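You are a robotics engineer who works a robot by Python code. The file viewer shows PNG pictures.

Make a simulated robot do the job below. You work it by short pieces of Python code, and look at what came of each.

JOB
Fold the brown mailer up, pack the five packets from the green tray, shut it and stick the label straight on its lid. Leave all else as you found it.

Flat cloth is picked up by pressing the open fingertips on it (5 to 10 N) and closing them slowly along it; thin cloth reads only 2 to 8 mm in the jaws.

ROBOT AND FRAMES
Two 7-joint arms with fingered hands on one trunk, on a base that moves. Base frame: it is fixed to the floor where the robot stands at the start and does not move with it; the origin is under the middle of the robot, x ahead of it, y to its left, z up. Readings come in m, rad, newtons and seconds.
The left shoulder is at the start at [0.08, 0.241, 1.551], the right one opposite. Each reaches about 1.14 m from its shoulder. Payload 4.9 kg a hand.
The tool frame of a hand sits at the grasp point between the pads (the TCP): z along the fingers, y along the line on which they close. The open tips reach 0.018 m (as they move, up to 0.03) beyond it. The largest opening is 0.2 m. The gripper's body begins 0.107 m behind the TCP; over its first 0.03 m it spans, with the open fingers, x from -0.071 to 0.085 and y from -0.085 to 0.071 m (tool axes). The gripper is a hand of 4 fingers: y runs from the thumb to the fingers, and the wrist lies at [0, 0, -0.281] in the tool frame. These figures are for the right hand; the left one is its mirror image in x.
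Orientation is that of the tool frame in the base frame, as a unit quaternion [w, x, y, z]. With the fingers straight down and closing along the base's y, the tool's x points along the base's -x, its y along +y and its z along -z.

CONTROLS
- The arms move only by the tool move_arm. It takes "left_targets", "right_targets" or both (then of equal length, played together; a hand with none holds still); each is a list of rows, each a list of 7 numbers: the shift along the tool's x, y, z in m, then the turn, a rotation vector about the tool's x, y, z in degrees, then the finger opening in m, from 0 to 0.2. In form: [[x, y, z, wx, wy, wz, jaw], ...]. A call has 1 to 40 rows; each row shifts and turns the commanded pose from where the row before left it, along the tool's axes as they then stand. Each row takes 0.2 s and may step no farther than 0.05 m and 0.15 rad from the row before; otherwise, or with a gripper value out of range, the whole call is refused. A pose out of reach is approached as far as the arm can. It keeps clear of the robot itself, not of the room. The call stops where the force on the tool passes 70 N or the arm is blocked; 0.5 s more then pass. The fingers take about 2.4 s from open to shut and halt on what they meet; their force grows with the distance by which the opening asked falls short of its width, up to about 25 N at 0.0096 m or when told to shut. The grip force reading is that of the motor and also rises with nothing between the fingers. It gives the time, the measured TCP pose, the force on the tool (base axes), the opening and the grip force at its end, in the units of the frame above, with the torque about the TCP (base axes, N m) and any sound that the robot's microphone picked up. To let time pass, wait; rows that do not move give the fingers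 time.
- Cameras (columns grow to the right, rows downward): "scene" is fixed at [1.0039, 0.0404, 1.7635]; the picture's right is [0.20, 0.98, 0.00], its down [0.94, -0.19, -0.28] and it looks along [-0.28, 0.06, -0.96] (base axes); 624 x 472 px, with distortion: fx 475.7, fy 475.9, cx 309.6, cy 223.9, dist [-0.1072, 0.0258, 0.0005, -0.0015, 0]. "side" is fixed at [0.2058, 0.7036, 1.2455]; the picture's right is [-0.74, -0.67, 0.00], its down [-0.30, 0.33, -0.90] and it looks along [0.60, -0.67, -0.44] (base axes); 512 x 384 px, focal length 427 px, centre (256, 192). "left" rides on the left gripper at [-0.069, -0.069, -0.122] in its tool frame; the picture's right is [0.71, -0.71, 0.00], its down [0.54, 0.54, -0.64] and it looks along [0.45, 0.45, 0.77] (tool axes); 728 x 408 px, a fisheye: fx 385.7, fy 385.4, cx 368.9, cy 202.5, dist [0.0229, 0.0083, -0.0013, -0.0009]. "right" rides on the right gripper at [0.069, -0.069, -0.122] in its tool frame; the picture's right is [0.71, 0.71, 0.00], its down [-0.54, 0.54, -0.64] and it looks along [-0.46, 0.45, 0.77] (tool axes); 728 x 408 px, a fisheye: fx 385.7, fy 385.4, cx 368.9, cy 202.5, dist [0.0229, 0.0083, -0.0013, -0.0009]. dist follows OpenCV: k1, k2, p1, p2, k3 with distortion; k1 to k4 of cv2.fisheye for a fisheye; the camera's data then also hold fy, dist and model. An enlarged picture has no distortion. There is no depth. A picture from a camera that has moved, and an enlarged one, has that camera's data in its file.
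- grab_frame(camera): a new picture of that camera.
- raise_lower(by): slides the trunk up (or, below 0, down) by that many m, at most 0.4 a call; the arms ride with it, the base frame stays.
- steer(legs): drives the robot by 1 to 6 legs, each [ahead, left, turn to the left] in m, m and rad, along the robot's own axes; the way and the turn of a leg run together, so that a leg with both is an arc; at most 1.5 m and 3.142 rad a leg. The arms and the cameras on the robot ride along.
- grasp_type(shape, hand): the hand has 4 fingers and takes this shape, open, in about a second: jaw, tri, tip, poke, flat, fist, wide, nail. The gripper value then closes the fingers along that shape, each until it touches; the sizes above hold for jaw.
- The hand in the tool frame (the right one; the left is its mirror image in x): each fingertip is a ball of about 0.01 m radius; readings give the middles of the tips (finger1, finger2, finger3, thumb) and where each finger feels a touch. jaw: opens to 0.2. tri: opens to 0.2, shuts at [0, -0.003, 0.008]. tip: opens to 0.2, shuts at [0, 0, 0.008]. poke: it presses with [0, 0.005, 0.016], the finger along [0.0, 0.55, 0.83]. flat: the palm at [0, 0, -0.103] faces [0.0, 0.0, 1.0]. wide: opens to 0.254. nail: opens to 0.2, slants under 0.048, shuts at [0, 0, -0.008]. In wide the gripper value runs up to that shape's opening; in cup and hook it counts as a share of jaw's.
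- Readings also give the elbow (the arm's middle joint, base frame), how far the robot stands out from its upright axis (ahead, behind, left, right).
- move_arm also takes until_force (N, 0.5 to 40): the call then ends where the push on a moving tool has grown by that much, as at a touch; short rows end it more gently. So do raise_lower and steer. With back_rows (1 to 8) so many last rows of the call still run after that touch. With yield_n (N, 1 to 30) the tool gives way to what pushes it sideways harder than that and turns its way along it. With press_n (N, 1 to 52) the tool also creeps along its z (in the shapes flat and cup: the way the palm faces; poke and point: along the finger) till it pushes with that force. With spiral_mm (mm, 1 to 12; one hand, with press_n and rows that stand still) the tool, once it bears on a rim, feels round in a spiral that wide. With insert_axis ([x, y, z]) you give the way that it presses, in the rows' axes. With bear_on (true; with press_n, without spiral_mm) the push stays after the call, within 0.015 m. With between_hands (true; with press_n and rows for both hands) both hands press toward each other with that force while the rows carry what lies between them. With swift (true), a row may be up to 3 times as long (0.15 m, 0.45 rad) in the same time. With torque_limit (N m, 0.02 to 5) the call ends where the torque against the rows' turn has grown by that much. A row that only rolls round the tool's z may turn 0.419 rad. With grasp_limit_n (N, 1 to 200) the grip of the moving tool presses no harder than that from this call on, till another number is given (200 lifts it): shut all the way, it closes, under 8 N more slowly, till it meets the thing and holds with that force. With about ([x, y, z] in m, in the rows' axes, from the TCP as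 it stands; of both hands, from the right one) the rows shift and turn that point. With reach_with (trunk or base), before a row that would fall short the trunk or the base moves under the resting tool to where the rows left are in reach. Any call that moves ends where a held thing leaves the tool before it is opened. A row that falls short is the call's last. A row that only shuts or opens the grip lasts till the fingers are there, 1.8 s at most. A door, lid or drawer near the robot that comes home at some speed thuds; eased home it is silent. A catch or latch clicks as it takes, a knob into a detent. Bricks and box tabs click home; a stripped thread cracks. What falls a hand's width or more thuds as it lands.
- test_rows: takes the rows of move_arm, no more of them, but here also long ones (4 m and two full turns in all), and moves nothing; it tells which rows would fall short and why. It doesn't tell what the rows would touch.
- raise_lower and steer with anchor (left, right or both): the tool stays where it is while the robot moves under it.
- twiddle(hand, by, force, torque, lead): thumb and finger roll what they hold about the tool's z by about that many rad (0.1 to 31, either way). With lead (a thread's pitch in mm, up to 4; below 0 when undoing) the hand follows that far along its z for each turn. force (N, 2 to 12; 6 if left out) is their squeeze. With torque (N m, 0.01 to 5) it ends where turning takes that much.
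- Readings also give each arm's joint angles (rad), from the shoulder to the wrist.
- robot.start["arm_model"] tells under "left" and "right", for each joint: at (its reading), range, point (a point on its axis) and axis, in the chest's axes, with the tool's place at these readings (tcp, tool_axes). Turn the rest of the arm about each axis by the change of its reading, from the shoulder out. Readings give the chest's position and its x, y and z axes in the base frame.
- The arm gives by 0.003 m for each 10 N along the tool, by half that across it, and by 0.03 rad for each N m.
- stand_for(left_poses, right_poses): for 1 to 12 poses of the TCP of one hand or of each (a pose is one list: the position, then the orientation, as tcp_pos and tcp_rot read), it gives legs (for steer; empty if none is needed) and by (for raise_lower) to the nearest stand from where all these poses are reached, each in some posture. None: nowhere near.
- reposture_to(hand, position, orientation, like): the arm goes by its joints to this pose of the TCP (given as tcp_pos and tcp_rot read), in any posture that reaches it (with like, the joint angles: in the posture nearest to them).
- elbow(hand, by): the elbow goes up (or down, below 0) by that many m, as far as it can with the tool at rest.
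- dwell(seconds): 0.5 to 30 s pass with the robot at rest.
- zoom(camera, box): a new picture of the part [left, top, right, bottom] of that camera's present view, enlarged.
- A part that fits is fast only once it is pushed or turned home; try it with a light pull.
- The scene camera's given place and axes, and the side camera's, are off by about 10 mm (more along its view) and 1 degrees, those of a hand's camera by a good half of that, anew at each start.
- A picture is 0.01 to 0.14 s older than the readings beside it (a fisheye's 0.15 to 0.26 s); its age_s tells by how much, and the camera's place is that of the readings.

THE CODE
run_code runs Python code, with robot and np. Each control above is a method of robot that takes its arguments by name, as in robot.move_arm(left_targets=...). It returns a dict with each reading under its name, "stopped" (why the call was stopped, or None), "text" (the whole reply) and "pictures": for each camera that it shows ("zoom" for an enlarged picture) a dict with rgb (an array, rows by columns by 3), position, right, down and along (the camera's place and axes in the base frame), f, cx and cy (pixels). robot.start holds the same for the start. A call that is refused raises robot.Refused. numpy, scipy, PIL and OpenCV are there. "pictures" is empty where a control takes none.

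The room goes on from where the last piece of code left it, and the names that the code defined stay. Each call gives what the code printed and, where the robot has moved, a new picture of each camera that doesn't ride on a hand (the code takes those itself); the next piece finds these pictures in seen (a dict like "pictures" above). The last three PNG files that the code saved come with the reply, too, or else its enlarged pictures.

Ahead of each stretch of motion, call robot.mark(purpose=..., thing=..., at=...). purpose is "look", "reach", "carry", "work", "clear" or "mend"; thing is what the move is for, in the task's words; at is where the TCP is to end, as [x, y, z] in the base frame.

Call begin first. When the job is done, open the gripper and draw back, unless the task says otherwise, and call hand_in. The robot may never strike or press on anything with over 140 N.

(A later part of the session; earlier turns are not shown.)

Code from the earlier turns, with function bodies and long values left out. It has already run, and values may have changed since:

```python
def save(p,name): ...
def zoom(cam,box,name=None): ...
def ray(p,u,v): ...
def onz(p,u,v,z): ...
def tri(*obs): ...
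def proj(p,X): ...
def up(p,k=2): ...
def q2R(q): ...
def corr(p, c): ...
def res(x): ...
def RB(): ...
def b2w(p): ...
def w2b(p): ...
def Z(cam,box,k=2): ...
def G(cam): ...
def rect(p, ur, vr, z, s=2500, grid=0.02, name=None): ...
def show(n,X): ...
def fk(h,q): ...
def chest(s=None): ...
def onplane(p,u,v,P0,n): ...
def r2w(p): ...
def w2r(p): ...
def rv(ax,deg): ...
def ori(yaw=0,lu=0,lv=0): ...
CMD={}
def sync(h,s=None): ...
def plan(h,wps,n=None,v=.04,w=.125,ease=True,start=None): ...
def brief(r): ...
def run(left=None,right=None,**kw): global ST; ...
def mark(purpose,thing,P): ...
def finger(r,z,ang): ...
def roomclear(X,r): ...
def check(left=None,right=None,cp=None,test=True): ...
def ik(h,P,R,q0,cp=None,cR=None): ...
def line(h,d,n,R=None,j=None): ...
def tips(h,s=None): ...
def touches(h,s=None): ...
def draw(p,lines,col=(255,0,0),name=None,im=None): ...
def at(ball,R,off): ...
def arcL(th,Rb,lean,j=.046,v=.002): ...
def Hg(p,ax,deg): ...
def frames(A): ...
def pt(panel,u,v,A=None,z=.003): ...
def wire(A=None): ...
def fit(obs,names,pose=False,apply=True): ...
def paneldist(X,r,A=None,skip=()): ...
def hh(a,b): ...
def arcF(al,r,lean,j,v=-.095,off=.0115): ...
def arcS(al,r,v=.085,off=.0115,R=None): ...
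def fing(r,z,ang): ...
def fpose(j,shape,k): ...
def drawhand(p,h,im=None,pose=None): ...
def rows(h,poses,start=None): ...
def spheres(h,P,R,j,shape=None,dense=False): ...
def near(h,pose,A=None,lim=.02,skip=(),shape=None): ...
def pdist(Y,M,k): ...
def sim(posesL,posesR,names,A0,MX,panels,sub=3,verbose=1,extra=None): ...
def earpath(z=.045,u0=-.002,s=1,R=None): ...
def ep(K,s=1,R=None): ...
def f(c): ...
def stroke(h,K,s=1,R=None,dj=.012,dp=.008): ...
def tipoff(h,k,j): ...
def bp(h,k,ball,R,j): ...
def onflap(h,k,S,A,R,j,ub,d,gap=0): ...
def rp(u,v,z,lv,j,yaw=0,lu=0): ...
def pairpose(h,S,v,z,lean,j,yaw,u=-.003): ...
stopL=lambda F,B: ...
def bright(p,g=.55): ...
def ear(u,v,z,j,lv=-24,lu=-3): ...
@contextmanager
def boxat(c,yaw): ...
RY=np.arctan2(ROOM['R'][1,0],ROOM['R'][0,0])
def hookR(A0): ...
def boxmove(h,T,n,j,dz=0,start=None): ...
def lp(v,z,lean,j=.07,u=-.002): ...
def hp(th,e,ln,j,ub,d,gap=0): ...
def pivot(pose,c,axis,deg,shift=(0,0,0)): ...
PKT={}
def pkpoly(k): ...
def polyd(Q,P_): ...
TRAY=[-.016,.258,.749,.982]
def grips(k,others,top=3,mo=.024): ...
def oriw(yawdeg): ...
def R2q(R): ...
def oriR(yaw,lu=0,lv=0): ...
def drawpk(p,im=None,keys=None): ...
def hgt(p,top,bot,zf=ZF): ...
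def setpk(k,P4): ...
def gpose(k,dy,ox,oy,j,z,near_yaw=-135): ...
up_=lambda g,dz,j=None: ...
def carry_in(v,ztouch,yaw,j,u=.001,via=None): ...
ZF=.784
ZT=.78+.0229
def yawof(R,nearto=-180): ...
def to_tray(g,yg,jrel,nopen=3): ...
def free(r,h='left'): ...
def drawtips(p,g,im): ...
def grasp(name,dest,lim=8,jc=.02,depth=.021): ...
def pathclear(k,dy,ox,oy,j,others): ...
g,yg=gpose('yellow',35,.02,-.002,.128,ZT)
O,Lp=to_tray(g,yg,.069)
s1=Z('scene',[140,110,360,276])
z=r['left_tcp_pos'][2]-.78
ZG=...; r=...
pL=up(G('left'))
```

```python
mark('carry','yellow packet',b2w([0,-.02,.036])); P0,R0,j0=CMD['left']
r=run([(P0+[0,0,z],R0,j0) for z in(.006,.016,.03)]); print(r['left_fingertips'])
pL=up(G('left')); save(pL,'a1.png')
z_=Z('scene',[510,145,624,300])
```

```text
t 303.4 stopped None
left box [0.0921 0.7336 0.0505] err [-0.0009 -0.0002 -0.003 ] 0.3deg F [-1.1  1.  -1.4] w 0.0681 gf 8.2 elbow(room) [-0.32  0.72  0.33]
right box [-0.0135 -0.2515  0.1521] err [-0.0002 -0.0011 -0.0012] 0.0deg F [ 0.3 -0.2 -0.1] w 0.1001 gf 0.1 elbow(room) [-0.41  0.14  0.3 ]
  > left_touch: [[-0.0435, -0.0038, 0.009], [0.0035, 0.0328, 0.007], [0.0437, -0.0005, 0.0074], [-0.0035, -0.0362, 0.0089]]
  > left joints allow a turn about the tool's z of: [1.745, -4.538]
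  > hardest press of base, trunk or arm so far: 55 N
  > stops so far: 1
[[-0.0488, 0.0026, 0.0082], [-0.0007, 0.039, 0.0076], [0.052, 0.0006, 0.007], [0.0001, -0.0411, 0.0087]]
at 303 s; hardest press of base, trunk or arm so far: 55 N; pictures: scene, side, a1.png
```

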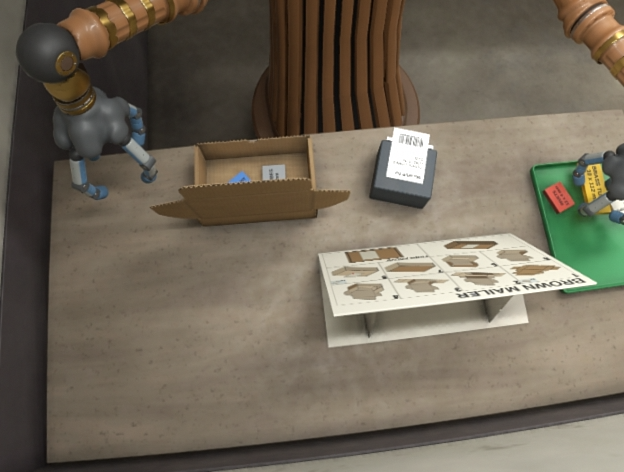

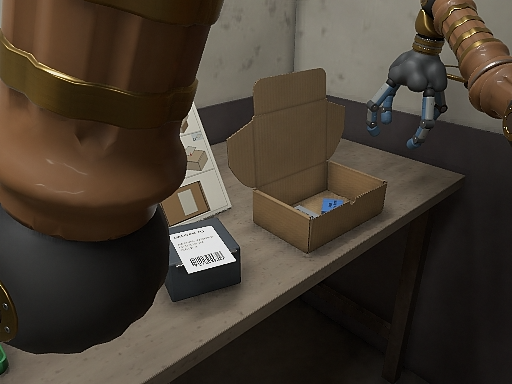

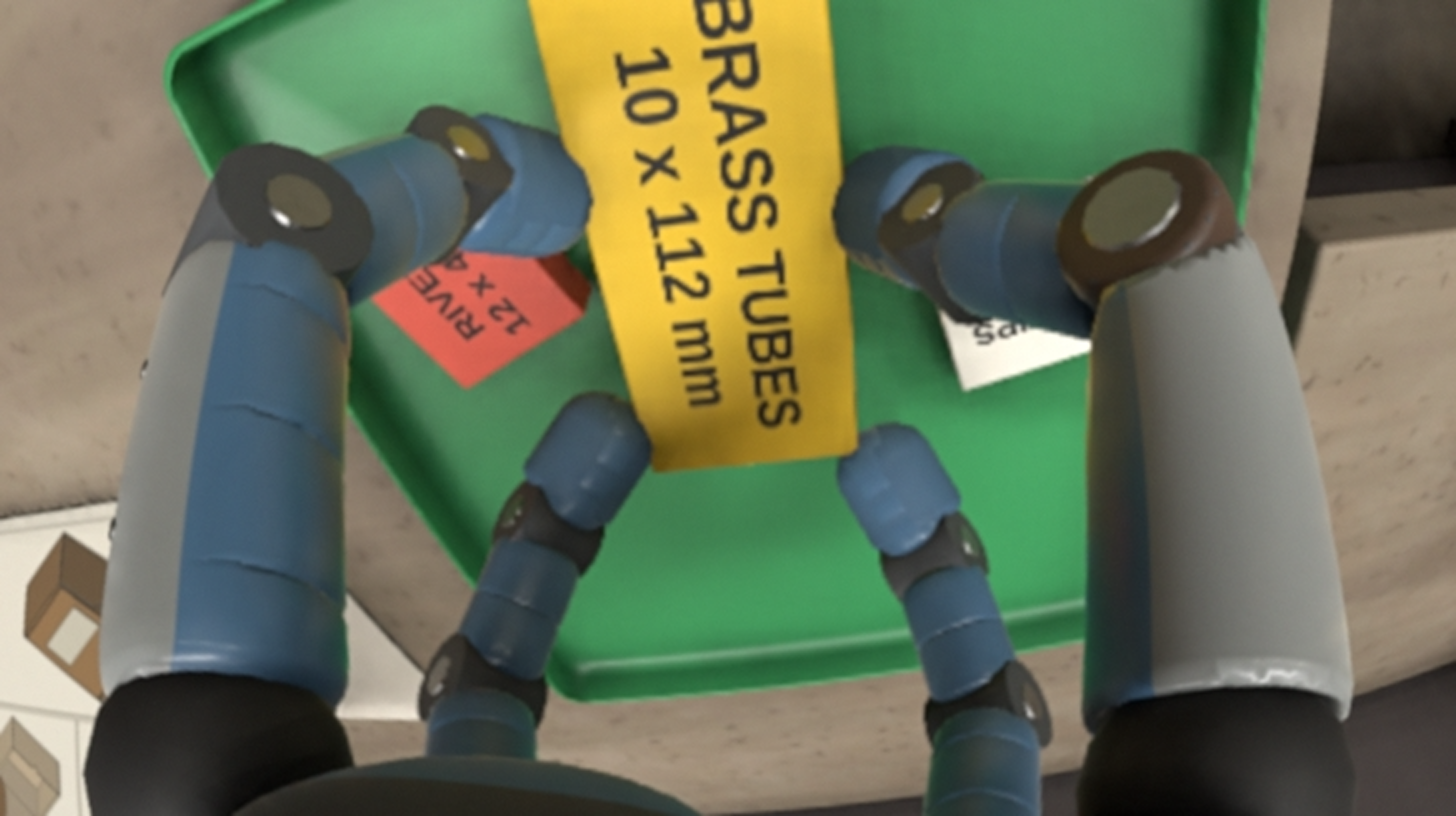

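```python
Lp=carry_in(-.022,.003+.0135+ZG+.003,-227,.04,u=0)
for i,p in enumerate(Lp):
    n_=near('left',(p[0],p[1],.084),lim=.012)
    if n_: print(i,np.round(w2b(p[0]),3),n_)
check(Lp,None,test=False)
r=run(Lp)
if not r['stopped']: r=run(line('left',[0,0,-.015],4),until_force=2.5)
pL=up(G('left')); save(pL,'a1.png')
s2=Z('side',[240,140,400,260]); save(s2,'a3.png')
for a in[(40,.02,-.004,.098),(45,.012,0,.094),(45,.016,0,.098),(40,.016,-.004,.094),(45,.02,0,.1),(0,.004,0,.08)]:
    print(a); [print('    ',tuple(x if isinstance(x,list) else float(x) for x in o)) for o in pathclear('white',*a,['red'])]
```

```text
26 [-0.    -0.022  0.047] {'lid': (0.011, 'thpip')}
rows 27 {('left', 'table'): (0.028, 26), 'hands': (0.073, 24)}
  q end {'left': array([-1.02,  0.52, -0.  ,  1.02,  0.  , -1.54, -1.5 ]), 'right': array([ 0.87, -0.07,  0.  ,  2.06,  0.13, -1.86, -1.78])}
t 309.4 stopped None
left box [-0.0013 -0.0221  0.0437] err [-0.0013  0.0001 -0.0033] 0.4deg F [ 0.8 -0.7 -1.7] w 0.0683 gf 8.7 elbow(room) [-0.22  0.48  0.4 ]
right box [-0.0131 -0.2501  0.1514] err [ 0.0003  0.0003 -0.0019] 0.0deg F [ 0.7 -0.   0.5] w 0.1001 gf 0.2 elbow(room) [-0.41  0.14  0.3 ]
  > left_touch: [[-0.0442, -0.0032, 0.0072], [0.0041, 0.0328, 0.007], [0.0434, -0.0006, 0.0074], [-0.0048, -0.036, 0.009]]
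  > left joints allow a turn about the tool's z of: [1.92, -4.538]
  > hardest press of base, trunk or arm so far: 55 N
  > stops so far: 1
t 310.7 stopped stopped in row 4 (left hand): the force on the tool changed by as much as was asked; the commanded pose now lies on the row's line, as far along as the tool got
left box [-0.0006 -0.0225  0.0361] err [0. 0. 0.] 0.0deg F [ 1.7 -0.1  0.1] w 0.0686 gf 8.2 elbow(room) [-0.22  0.48  0.4 ]
right box [-0.0128 -0.2505  0.151 ] err [ 0.0006 -0.0002 -0.0023] 0.0deg F [-0.2 -0.7  0.6] w 0.1001 gf 0.1 elbow(room) [-0.41  0.14  0.3 ]
  > left_touch: [[-0.0439, -0.003, 0.0077], [0.004, 0.0327, 0.0069], [0.0447, 0.0004, 0.0063], [-0.0038, -0.0357, 0.0085]]
  > left joints allow a turn about the tool's z of: [1.92, -4.538]
  > hardest press of base, trunk or arm so far: 55 N
  > stops so far: 1
  > stopped in row 4 (left hand): the force on the tool changed by as much as was asked; the commanded pose now lies on the row's line, as far along as the tool got
(40, 0.02, -0.004, 0.098)
     (0.0216, 0.0746, 0.032, [0.045, 0.017])
     (0.0076, 0.0085, 0.048, [-0.011, 0.033])
     (0.0083, 0.0176, 0.044, [-0.014, -0.032])
     (0.0244, 0.0488, 0.033, [0.041, -0.029])
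(45, 0.012, 0, 0.094)
     (0.0141, 0.0692, 0.042, [0.042, 0.03])
     (0.0067, -0.0015, 0.046, [-0.021, 0.033])
     (0.0067, 0.0142, 0.046, [-0.021, -0.033])
     (0.0141, 0.0537, 0.042, [0.042, -0.03])
(45, 0.016, 0, 0.098)
     (0.019, 0.0709, 0.038, [0.043, 0.027])
     (0.0081, 0.0008, 0.046, [-0.017, 0.033])
     (0.0081, 0.0171, 0.046, [-0.017, -0.033])
     (0.019, 0.0483, 0.038, [0.043, -0.027])
(40, 0.016, -0.004, 0.094)
     (0.016, 0.0738, 0.037, [0.044, 0.02])
     (0.0061, 0.0061, 0.048, [-0.015, 0.033])
     (0.0071, 0.0149, 0.044, [-0.018, -0.032])
     (0.0199, 0.0538, 0.036, [0.039, -0.032])
(45, 0.02, 0, 0.1)
     (0.0232, 0.0726, 0.034, [0.044, 0.024])
     (0.0088, 0.0039, 0.046, [-0.013, 0.033])
     (0.0088, 0.0204, 0.046, [-0.013, -0.033])
     (0.0232, 0.0436, 0.034, [0.044, -0.024])
(0, 0.004, 0, 0.08)
     (0.0083, 0.0634, 0.04, [0.044, -0.0])
     (0.0164, 0.0283, 0.032, [0.004, 0.032])
     (0.0003, -0.011, 0.048, [-0.044, 0.0])
     (0.0164, 0.0443, 0.032, [0.004, -0.032])
at 311 s; hardest press of base, trunk or arm so far: 55 N; pictures: scene, side, a1.png, a3.png
```

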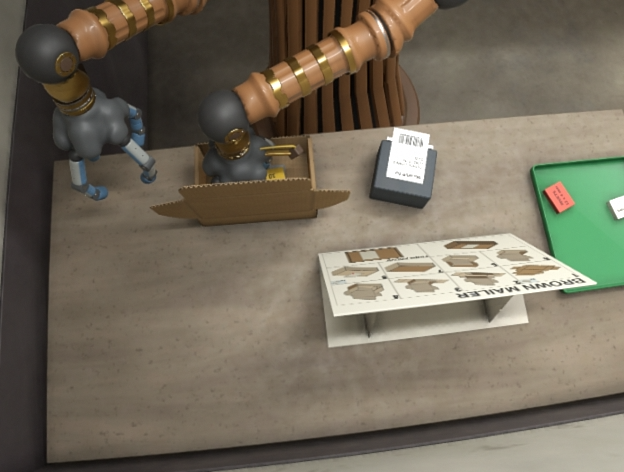

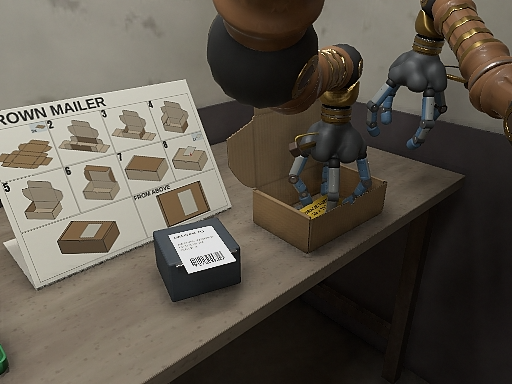

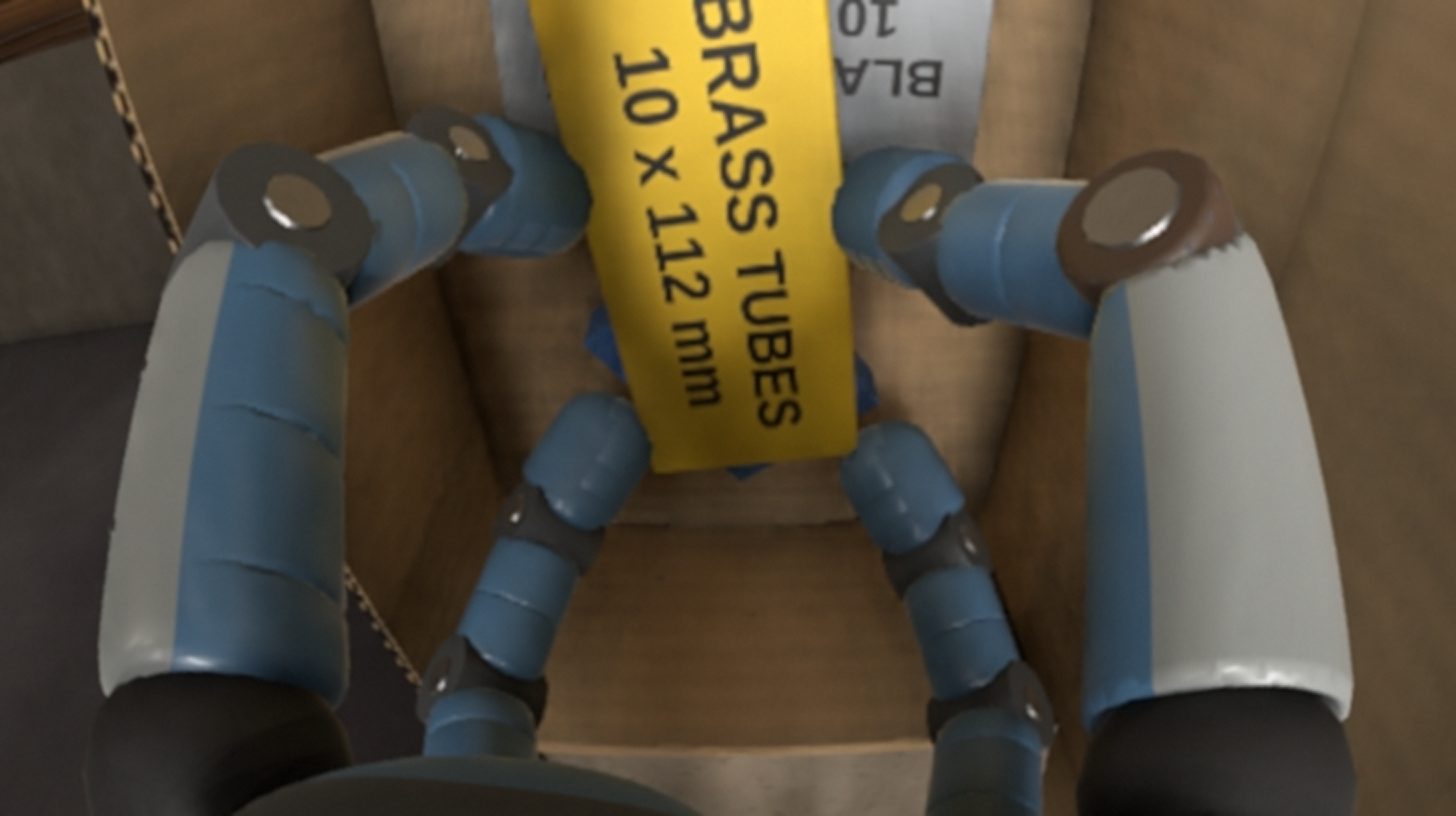

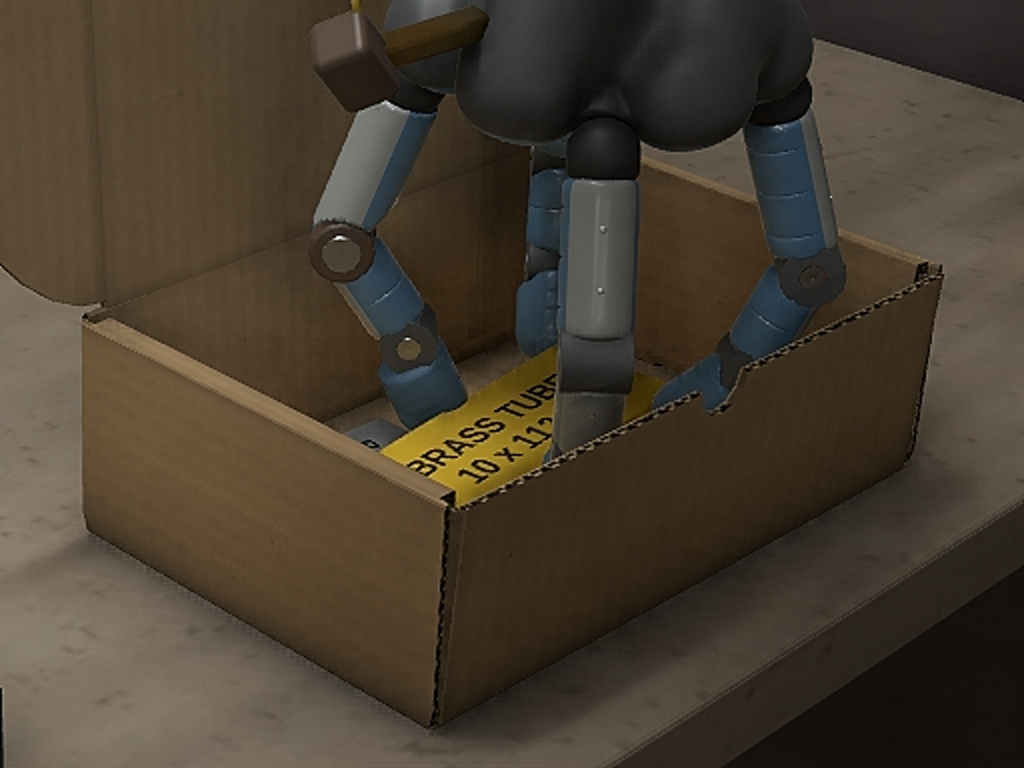

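```python
print(pathclear('white',42,.017,-.003,.096,['red']))
g,yg=gpose('white',42,.017,-.003,.096,ZT); print(yg)
O,Lp=to_tray(g,yg,.096)
for i,p in enumerate(O[:1]+Lp):
    n_=near('left',p,lim=.008)
    if n_: print(i,np.round(w2b(p[0]),3),n_)
check(O+Lp,None,test=False)
mark('clear','yellow packet',CMD['left'][0])
r=run(O[:1])
if free(r):
    mark('reach','white packet',g[0]); r=run(Lp)
pL=up(G('left')); save(drawtips(pL,g,drawpk(pL,keys=['white','red'])),'a1.png')
s1=Z('scene',[140,110,360,276]); save(s1,'a2.png')
```

```text
[(np.float64(0.0177), np.float64(0.0735), np.float64(0.037), [0.044, 0.022]), (np.float64(0.0065), np.float64(0.0049), np.float64(0.048), [-0.015, 0.033]), (np.float64(0.0082), np.float64(0.0167), np.float64(0.044), [-0.016, -0.032]), (np.float64(0.0207), np.float64(0.0505), np.float64(0.036), [0.041, -0.03])]
-126.73857690145184
0 [-0.001 -0.023  0.036] {'front': (0.005, 'f2pip')}
rows 31 {('left', 'table'): (0.017, 2), ('left', 'printer'): (0.036, 18), 'hands': (0.075, 4)}
  q end {'left': array([ 0.38,  0.36,  0.01,  1.25, -0.  , -1.61, -1.14]), 'right': array([ 0.86, -0.08,  0.  ,  2.07,  0.12, -1.86, -1.77])}
t 313.0 stopped None
left box [-0.0017 -0.0217  0.0369] err [-0.001   0.0009  0.0008] 0.2deg F [-0.2  0.5 -0.3] w 0.0948 gf 0.0 elbow(room) [-0.22  0.48  0.4 ]
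right box [-0.0131 -0.2503  0.1512] err [ 0.0003  0.0001 -0.0021] 0.0deg F [-1.2  0.4  0.5] w 0.1001 gf 0.0 elbow(room) [-0.41  0.14  0.3 ]
  > left_mean force: [0.1, -0.01, 0.0]
  > right_mean force: [0.03, 0.18, 0.16]
  > left joints allow a turn about the tool's z of: [1.92, -4.538]
  > hardest press of base, trunk or arm so far: 55 N
  > stops so far: 1
t 319.6 stopped None
left box [0.1127 0.7995 0.0394] err [ 0.0042  0.0012 -0.0005] 0.5deg F [-0.4  0.8 -0.3] w 0.0948 gf 0.1 elbow(room) [-0.28  0.75  0.35]
right box [-0.0128 -0.2504  0.1521] err [ 0.0006 -0.0001 -0.0012] 0.1deg F [0.1 0.7 0.3] w 0.1001 gf 0.0 elbow(room) [-0.41  0.14  0.3 ]
  > left joints allow a turn about the tool's z of: [2.094, -4.363]
  > hardest press of base, trunk or arm so far: 55 N
  > stops so far: 1
at 320 s; hardest press of base, trunk or arm so far: 55 N; pictures: scene, side, a1.png, a2.png
```

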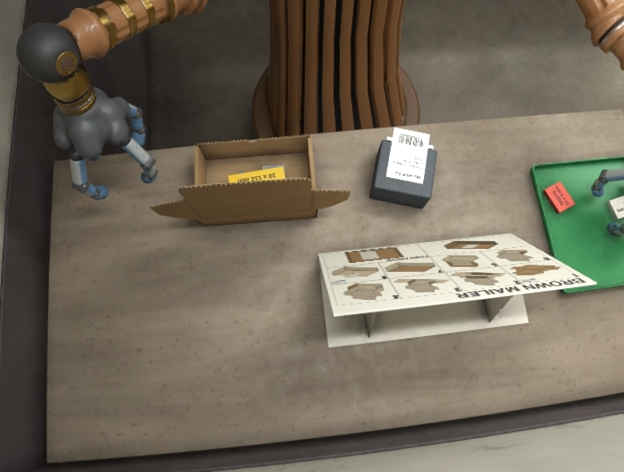

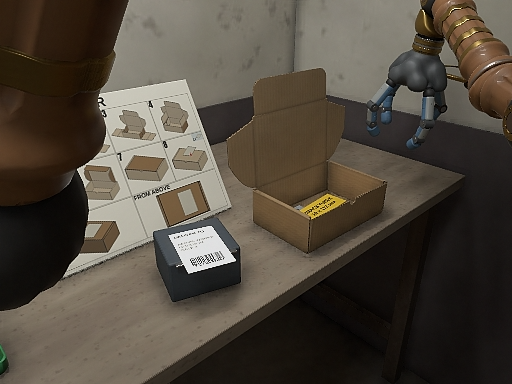

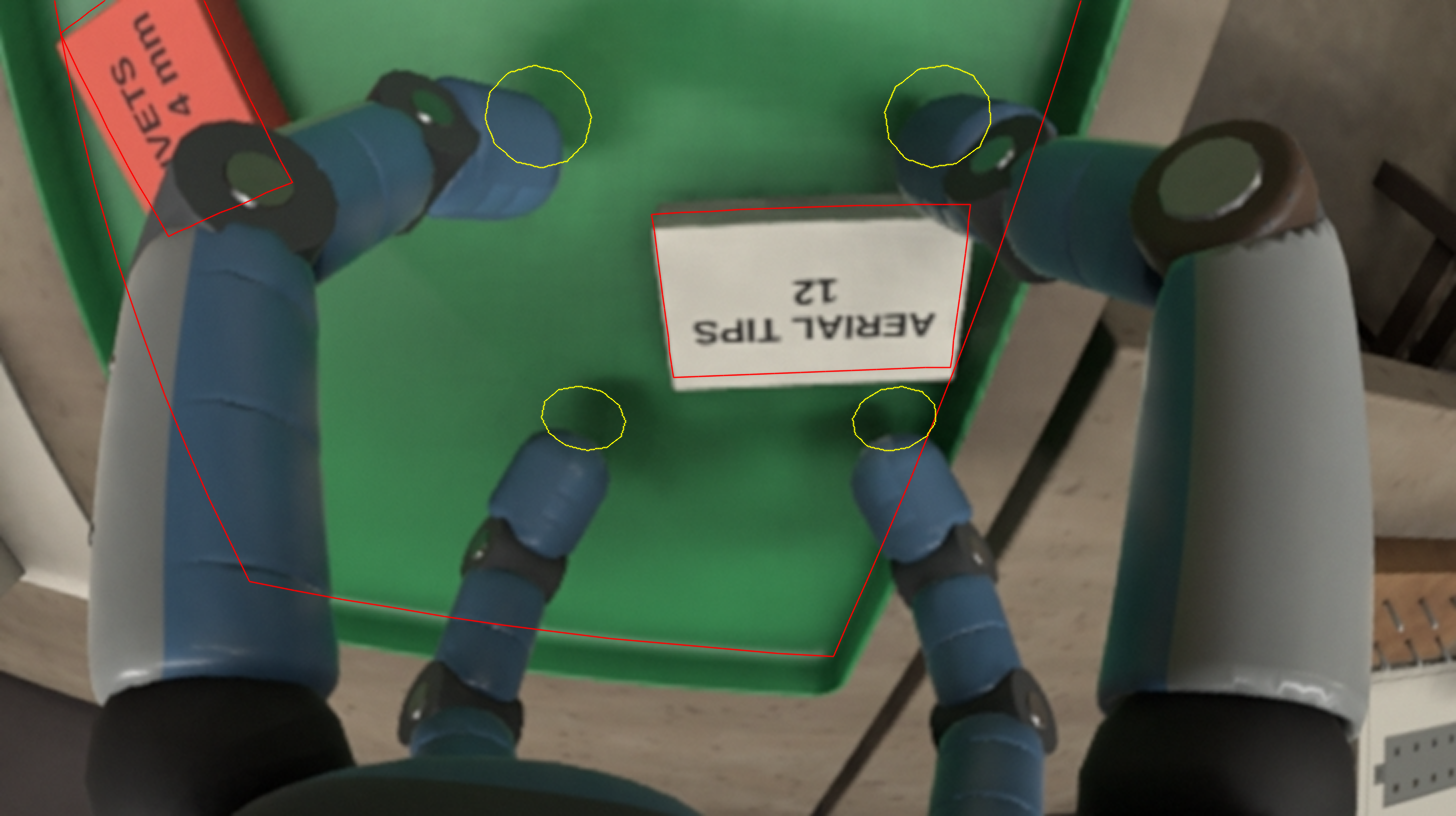

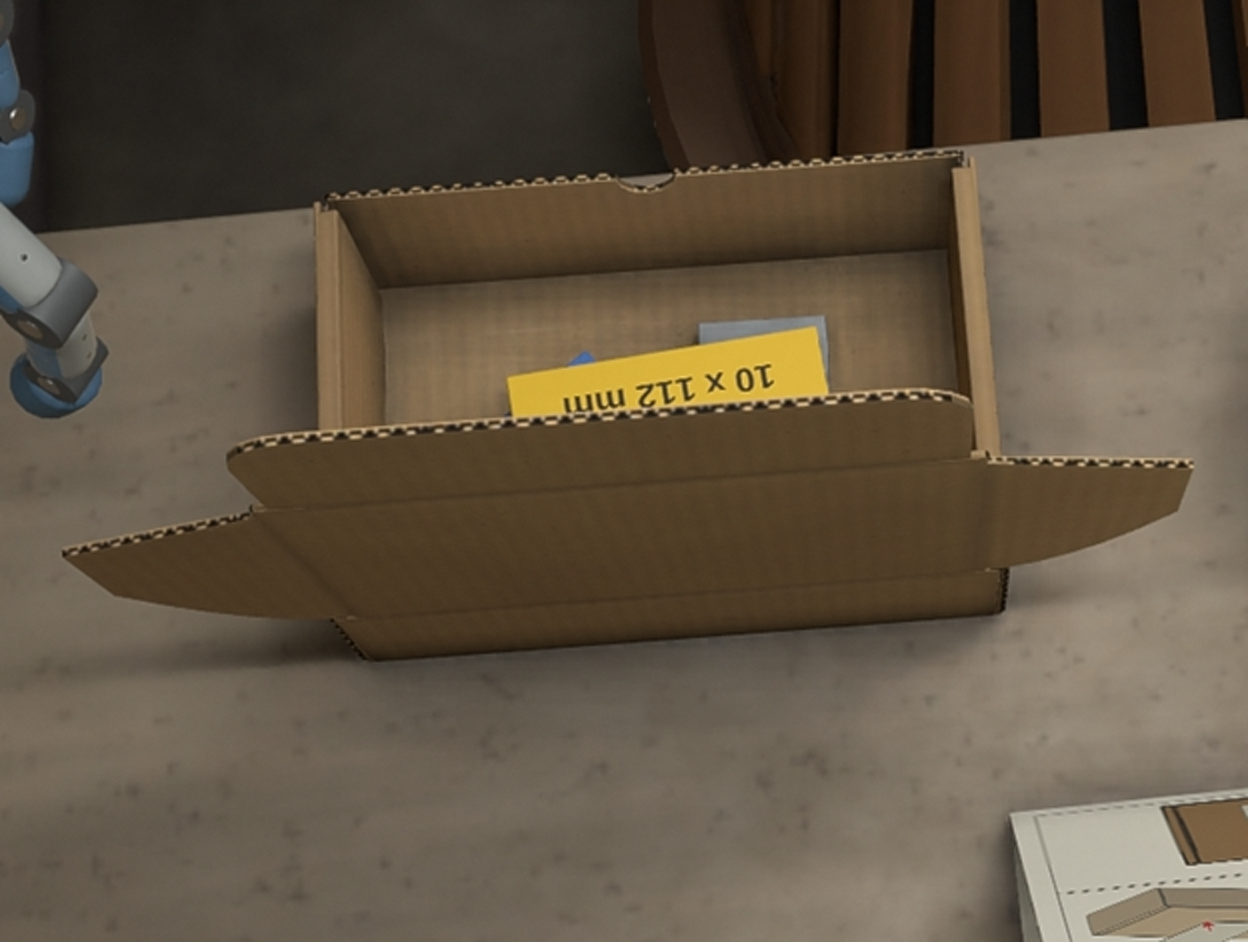

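```python
CMD['left']=list(CMD['left'])
ok=grasp('white packet',b2w([0,.024,.05]))
pL=up(G('left')); save(pL,'a1.png')
```

```text
t 321.2 stopped stopped in row 5 (left hand): the force on the tool changed by as much as was asked; the commanded pose now lies on the row's line, as far along as the tool got
left box [0.112  0.7994 0.0227] err [0. 0. 0.] 0.0deg F [ 0.1  0.  -0.7] w 0.0949 gf 0.1 elbow(room) [-0.28  0.75  0.35]
right box [-0.0125 -0.2503  0.1521] err [ 0.0009  0.     -0.0012] 0.1deg F [-0.3 -0.   0.5] w 0.1001 gf 0.0 elbow(room) [-0.41  0.14  0.3 ]
  > left_touch: [-, [0.001, 0.0568, 0.02], -, -]
  > left joints allow a turn about the tool's z of: [2.094, -4.363]
  > hardest press of base, trunk or arm so far: 55 N
  > stops so far: 1
  > stopped in row 5 (left hand): the force on the tool changed by as much as was asked; the commanded pose now lies on the row's line, as far along as the tool got
touch z 0.0227
t 322.5 stopped None
left box [0.1117 0.7993 0.0229] err [0. 0. 0.] 0.0deg F [-0.1  0.6  2.5] w 0.0531 gf 8.4 elbow(room) [-0.28  0.75  0.35]
right box [-0.0128 -0.2505  0.152 ] err [ 0.0006 -0.0002 -0.0013] 0.0deg F [ 0.5 -0.4  0.3] w 0.1001 gf 0.0 elbow(room) [-0.41  0.14  0.3 ]
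  > left_touch: [[-0.0218, 0.0014, 0.0071], -, [0.0389, -0.0026, 0.0119], [0.0063, -0.0341, 0.0097]]
  > left joints allow a turn about the tool's z of: [2.094, -4.363]
  > hardest press of base, trunk or arm so far: 55 N
  > stops so far: 1
[[-0.03, 0.0004, 0.0078], [-0.0003, 0.0302, 0.0074], [0.0444, 0.002, 0.0088], [-0.0008, -0.0391, 0.0089]]
t 323.6 stopped None
left box [0.1121 0.7971 0.0538] err [ 0.0001 -0.0022  0.0009] 0.2deg F [ 0.1  0.5 -0.1] w 0.0531 gf 7.8 elbow(room) [-0.28  0.75  0.35]
right box [-0.0129 -0.2505  0.1521] err [ 0.0005 -0.0001 -0.0012] 0.1deg F [-0.1  0.6 -0.6] w 0.1001 gf 0.0 elbow(room) [-0.41  0.14  0.3 ]
  > left_touch: [[-0.0206, 0.0021, 0.0071], [0.0042, 0.0217, 0.006], [0.0377, -0.0004, 0.0082], [0.0062, -0.0335, 0.0091]]
  > left joints allow a turn about the tool's z of: [2.094, -4.363]
  > hardest press of base, trunk or arm so far: 55 N
  > stops so far: 1
[[-0.0285, 0.0003, 0.0058], [-0.0005, 0.0285, 0.0064], [0.0424, 0.0034, 0.0085], [-0.0003, -0.038, 0.0079]]
at 324 s; hardest press of base, trunk or arm so far: 55 N; pictures: scene, side, a1.png
```

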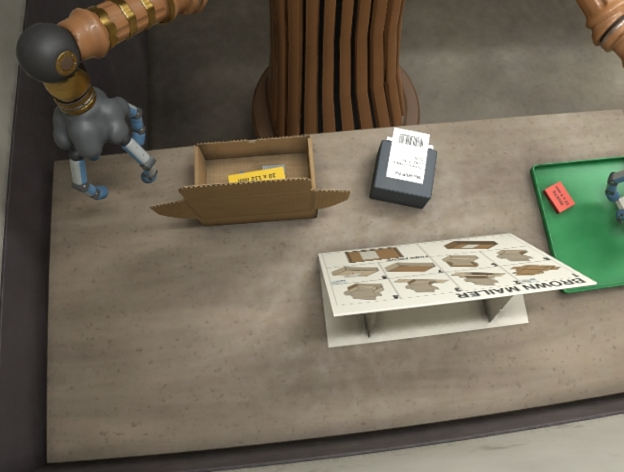

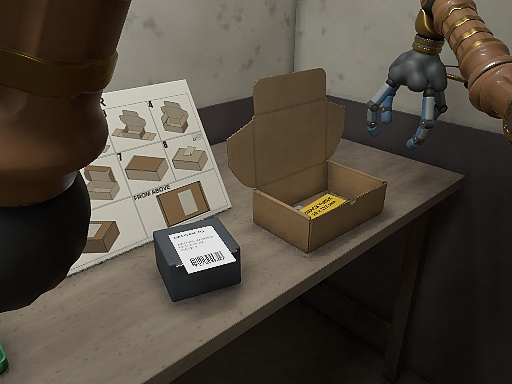

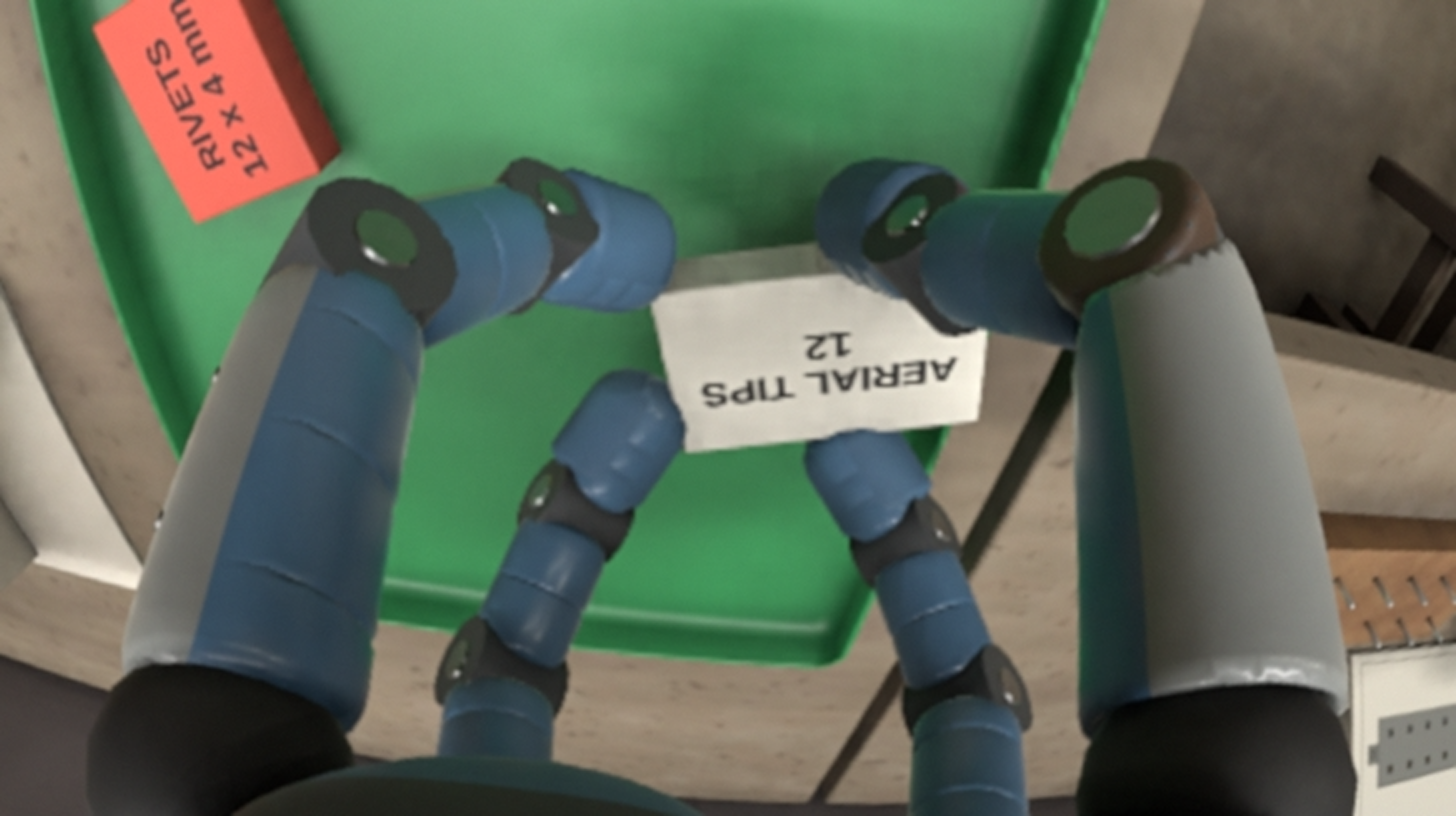

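```python
print([np.round(w2b(onz(s1,*x,.78+.030)),4) for x in[(508,377),(816,326)]])
Lp=carry_in(.018,.003+.027+ZG+.002,-134,.02,u=-.003)
for i,p in enumerate(Lp):
    n_=near('left',(p[0],p[1],.07),lim=.012)
    if n_: print(i,np.round(w2b(p[0]),3),n_)
check(Lp,None,test=False)
r=run(Lp)
if not r['stopped']: r=run(line('left',[0,0,-.014],4),until_force=2.5)
print(r['left_fingertips'])
pL=up(G('left')); save(pL,'a1.png')
s2=Z('side',[240,140,400,260]); save(s2,'a3.png')
res=[]
for dy in range(5,50,5):
    for ox in np.arange(-.012,.0121,.002):
        for oy in np.arange(0,.0161,.002):
            for j in np.arange(.066,.1,.004):
                p=PKT['red']; c=w2r(p['c'])[:2]; a=np.radians(p['a'])-RY; e1=np.array([np.cos(a),np.sin(a)]); e2=np.array([-e1[1],e1[0]]); h=c+ox*e1+oy*e2
                T=h+(j/2+.01)*np.array([[np.cos(a+np.radians(dy+90*i)),np.sin(a+np.radians(dy+90*i))] for i in range(4)])
                cl=min(polyd(T,pkpoly('red')).min(),(T[:,1]-TRAY[2]).min(),(T[:,0]-TRAY[0]).min())-.0113
                res.append((round(cl,4),dy,round(ox,3),round(oy,3),round(j,3)))
for dy in range(5,50,5): print(sorted([x for x in res if x[1]==dy],key=lambda x:-(x[0]-.1*abs(x[2])-.1*abs(x[3])))[:2])
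```

```text
[array([-0.0217, -0.0607,  0.03  ]), array([-0.0333,  0.0576,  0.03  ])]
rows 26 {'hands': (0.112, 24)}
  q end {'left': array([-0.98,  0.43, -0.01,  1.19,  0.  , -1.62,  0.09]), 'right': array([ 0.87, -0.07,  0.  ,  2.06,  0.13, -1.85, -1.78])}
t 329.6 stopped None
left box [-0.0025  0.0163  0.0628] err [ 0.0003 -0.0018  0.0039] 0.7deg F [-0.7  0.4  0.1] w 0.0536 gf 7.5 elbow(room) [-0.24  0.51  0.38]
right box [-0.0129 -0.2513  0.1521] err [ 0.0004 -0.0009 -0.0012] 0.0deg F [ 0.3  0.  -0.1] w 0.1001 gf 0.1 elbow(room) [-0.41  0.14  0.3 ]
  > left_touch: [[-0.0207, 0.0023, 0.0073], [0.0057, 0.0216, 0.0061], [0.0376, -0.0023, 0.009], [0.0063, -0.0336, 0.0081]]
  > left joints allow a turn about the tool's z of: [3.665, -2.967]
  > hardest press of base, trunk or arm so far: 55 N
  > stops so far: 1
t 330.9 stopped None
left box [-0.0019  0.0161  0.0503] err [ 0.0008 -0.002   0.0054] 0.6deg F [-0.8  0.6 -0.5] w 0.0536 gf 7.9 elbow(room) [-0.24  0.51  0.37]
right box [-0.0129 -0.2513  0.1521] err [ 0.0004 -0.0009 -0.0012] 0.0deg F [-0.2 -0.   0.6] w 0.1001 gf 0.1 elbow(room) [-0.41  0.14  0.3 ]
  > left_touch: [[-0.0215, 0.002, 0.0073], [0.0059, 0.0227, 0.0054], [0.0375, -0.0022, 0.0089], [0.0057, -0.0333, 0.0079]]
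  > left joints allow a turn about the tool's z of: [3.665, -2.967]
  > hardest press of base, trunk or arm so far: 55 N
  > stops so far: 1
[[-0.0296, 0.0002, 0.0069], [0.0009, 0.0274, 0.0062], [0.0431, 0.0016, 0.0092], [-0.0003, -0.038, 0.0079]]
[(np.float64(0.0032), 5, np.float64(0.006), np.float64(0.014), np.float64(0.082)), (np.float64(0.0032), 5, np.float64(0.006), np.float64(0.016), np.float64(0.086))]
[(np.float64(0.0045), 10, np.float64(0.008), np.float64(0.016), np.float64(0.09)), (np.float64(0.0027), 10, np.float64(0.0), np.float64(0.008), np.float64(0.07))]
[(np.float64(0.0054), 15, np.float64(0.008), np.float64(0.016), np.float64(0.094)), (np.float64(0.0051), 15, np.float64(0.006), np.float64(0.016), np.float64(0.094))]
[(np.float64(0.0059), 20, np.float64(0.006), np.float64(0.014), np.float64(0.094)), (np.float64(0.0056), 20, np.float64(0.004), np.float64(0.014), np.float64(0.094))]
[(np.float64(0.0059), 25, np.float64(0.006), np.float64(0.014), np.float64(0.098)), (np.float64(0.0055), 25, np.float64(0.004), np.float64(0.014), np.float64(0.098))]
[(np.float64(0.0023), 30, np.float64(0.002), np.float64(0.01), np.float64(0.086)), (np.float64(0.0029), 30, np.float64(0.006), np.float64(0.014), np.float64(0.098))]
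[(np.float64(0.0013), 35, np.float64(0.006), np.float64(0.016), np.float64(0.098)), (np.float64(0.001), 35, np.float64(0.004), np.float64(0.016), np.float64(0.098))]
[(np.float64(-0.0009), 40, np.float64(0.002), np.float64(0.016), np.float64(0.094)), (np.float64(-0.0017), 40, np.float64(0.002), np.float64(0.014), np.float64(0.09))]
[(np.float64(-0.0021), 45, np.float64(0.0), np.float64(0.016), np.float64(0.09)), (np.float64(-0.0034), 45, np.float64(0.006), np.float64(0.0), np.float64(0.066))]
at 331 s; hardest press of base, trunk or arm so far: 55 N; pictures: scene, side, a1.png, a3.png
```

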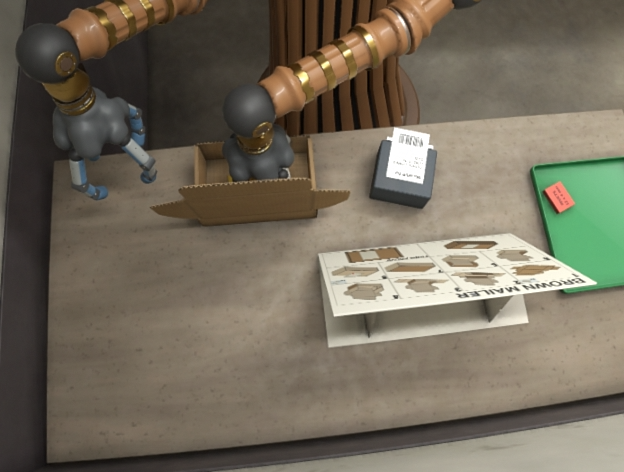

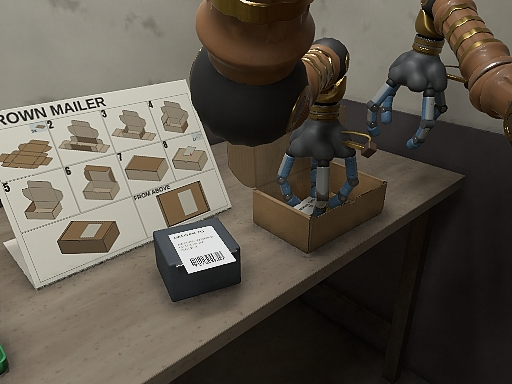

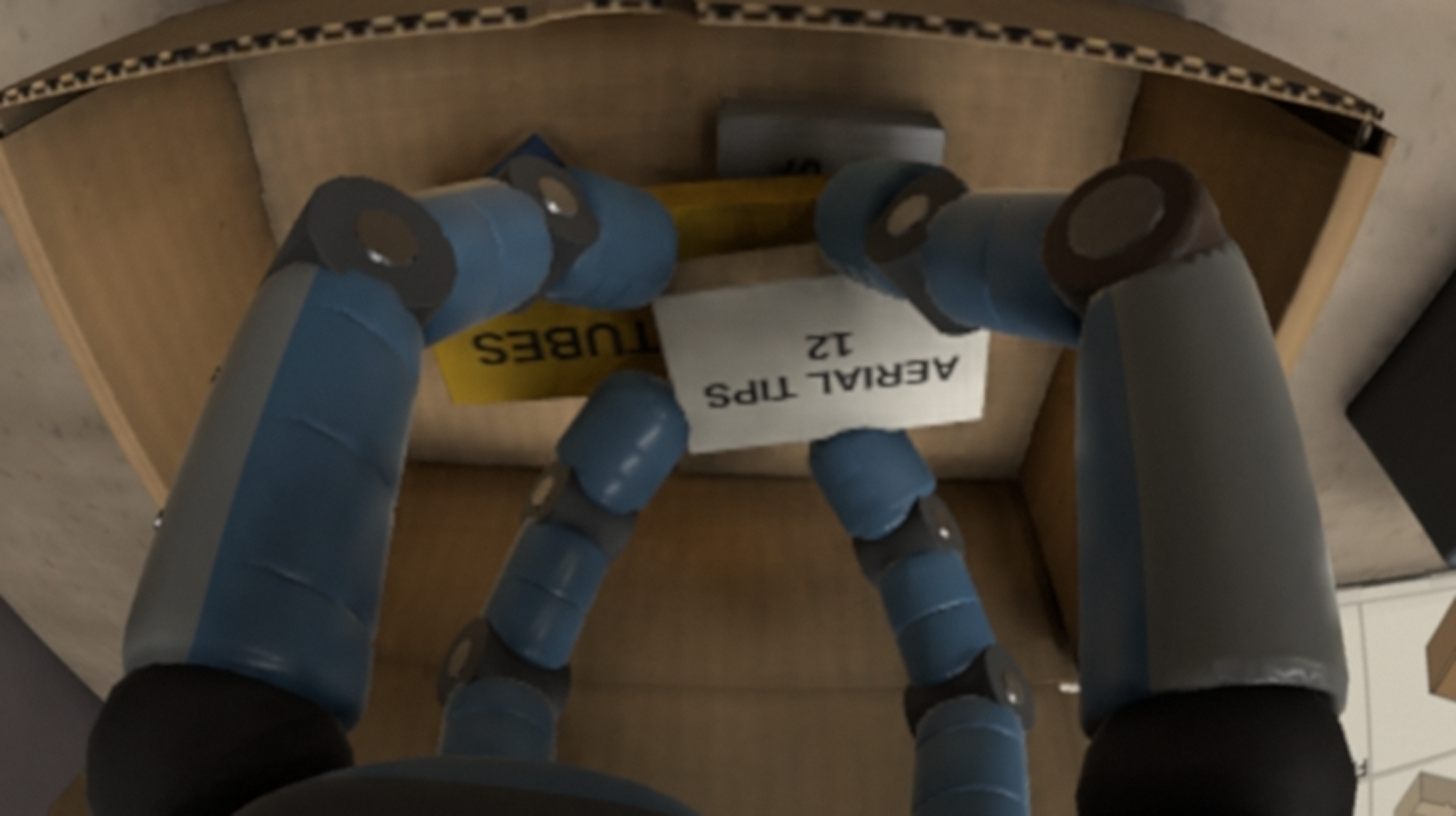

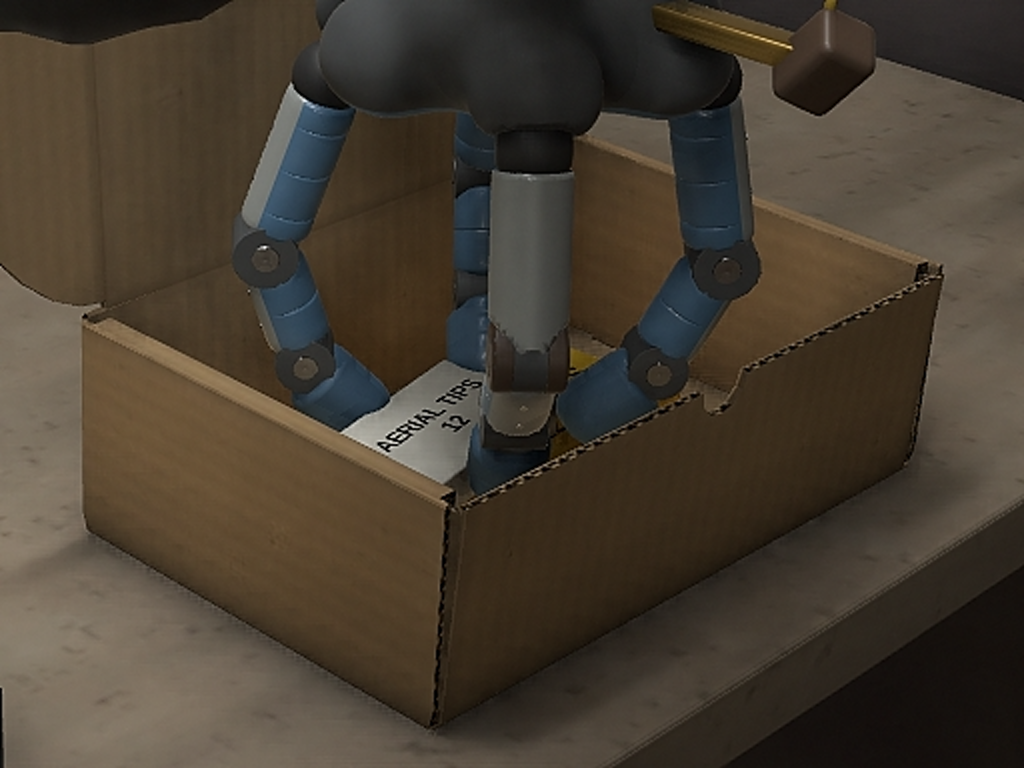

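```python
for a in[(18,.002,.009,.082),(15,.003,.010,.082),(15,.002,.008,.078),(20,.002,.008,.082)]:
    print(a); [print('    ',tuple(x if isinstance(x,list) else float(x) for x in o)) for o in pathclear('red',*a,[])]
g,yg=gpose('red',17,.002,.009,.081,ZT); print(yg)
O,Lp=to_tray(g,yg,.084)
for i,p in enumerate(O[:1]+Lp):
    n_=near('left',p,lim=.008)
    if n_: print(i,np.round(w2b(p[0]),3),n_)
check(O+Lp,None,test=False)
mark('clear','white packet',CMD['left'][0])
r=run(O[:1])
if free(r):
    mark('reach','red packet',g[0]); r=run(Lp)
import time
pL=up(G('left')); save(drawtips(pL,(np.r_[r['left_tcp_pos'][:2],ZT],g[1],g[2]),drawpk(pL,keys=['red'])),'a1.png')
s1=Z('scene',[140,110,360,276]); save(s1,'a2.png')
```

```text
(18, 0.002, 0.009, 0.082)
     (0.0096, 0.0684, 0.04, [0.04, 0.021])
     (0.0239, 0.0298, 0.025, [-0.006, 0.033])
     (0.0055, 0.0105, 0.044, [-0.04, -0.005])
     (0.0059, 0.0036, 0.043, [0.015, -0.032])
(15, 0.003, 0.01, 0.082)
     (0.0113, 0.0668, 0.038, [0.04, 0.02])
     (0.0256, 0.0325, 0.023, [-0.003, 0.032])
     (0.0053, 0.0139, 0.044, [-0.04, -0.001])
     (0.0056, 0.0032, 0.044, [0.014, -0.033])
(15, 0.002, 0.008, 0.078)
     (0.0083, 0.0652, 0.039, [0.04, 0.018])
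     (0.0217, 0.0335, 0.025, [-0.004, 0.032])
     (0.0043, 0.0128, 0.043, [-0.04, -0.003])
     (0.0057, 0.0026, 0.042, [0.013, -0.033])
(20, 0.002, 0.008, 0.082)
     (0.0092, 0.0685, 0.04, [0.04, 0.022])
     (0.0223, 0.0288, 0.026, [-0.007, 0.032])
     (0.0049, 0.0082, 0.044, [-0.039, -0.007])
     (0.0063, 0.0038, 0.043, [0.017, -0.032])
-141.49759690134647
rows 26 {('left', 'table'): (0.021, 25), ('left', 'printer'): (0.038, 15), 'hands': (0.112, 4)}
  q end {'left': array([ 0.19,  0.15,  0.02,  1.53, -0.  , -1.68, -1.21]), 'right': array([ 0.87, -0.08,  0.  ,  2.07,  0.12, -1.86, -1.77])}
t 332.4 stopped None
left box [-0.0027  0.017   0.0509] err [ 0.0002 -0.001   0.006 ] 0.7deg F [ 0.4  0.3 -0.1] w 0.0843 gf 0.0 elbow(room) [-0.24  0.51  0.37]
right box [-0.0129 -0.2513  0.1521] err [ 0.0004 -0.0009 -0.0012] 0.0deg F [ 0.1  0.2 -0.5] w 0.1001 gf 0.1 elbow(room) [-0.41  0.14  0.3 ]
  > left_mean force: [0.04, 0.05, -0.19]
  > right_mean force: [-0.01, 0.07, 0.02]
  > left joints allow a turn about the tool's z of: [3.665, -2.967]
  > hardest press of base, trunk or arm so far: 55 N
  > stops so far: 1
t 337.9 stopped None
left box [0.0753 0.6685 0.0418] err [ 0.0006 -0.0004  0.0019] 0.6deg F [ 0.4  0.1 -0.2] w 0.0811 gf 0.1 elbow(room) [-0.35  0.68  0.32]
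right box [-0.0123 -0.2511  0.1532] err [ 0.001  -0.0008 -0.0001] 0.0deg F [-0.5  0.7 -0.3] w 0.1001 gf 0.0 elbow(room) [-0.41  0.14  0.3 ]
  > left joints allow a turn about the tool's z of: [1.92, -4.189]
  > hardest press of base, trunk or arm so far: 55 N
  > stops so far: 1
at 338 s; hardest press of base, trunk or arm so far: 55 N; pictures: scene, side, a1.png, a2.png
```

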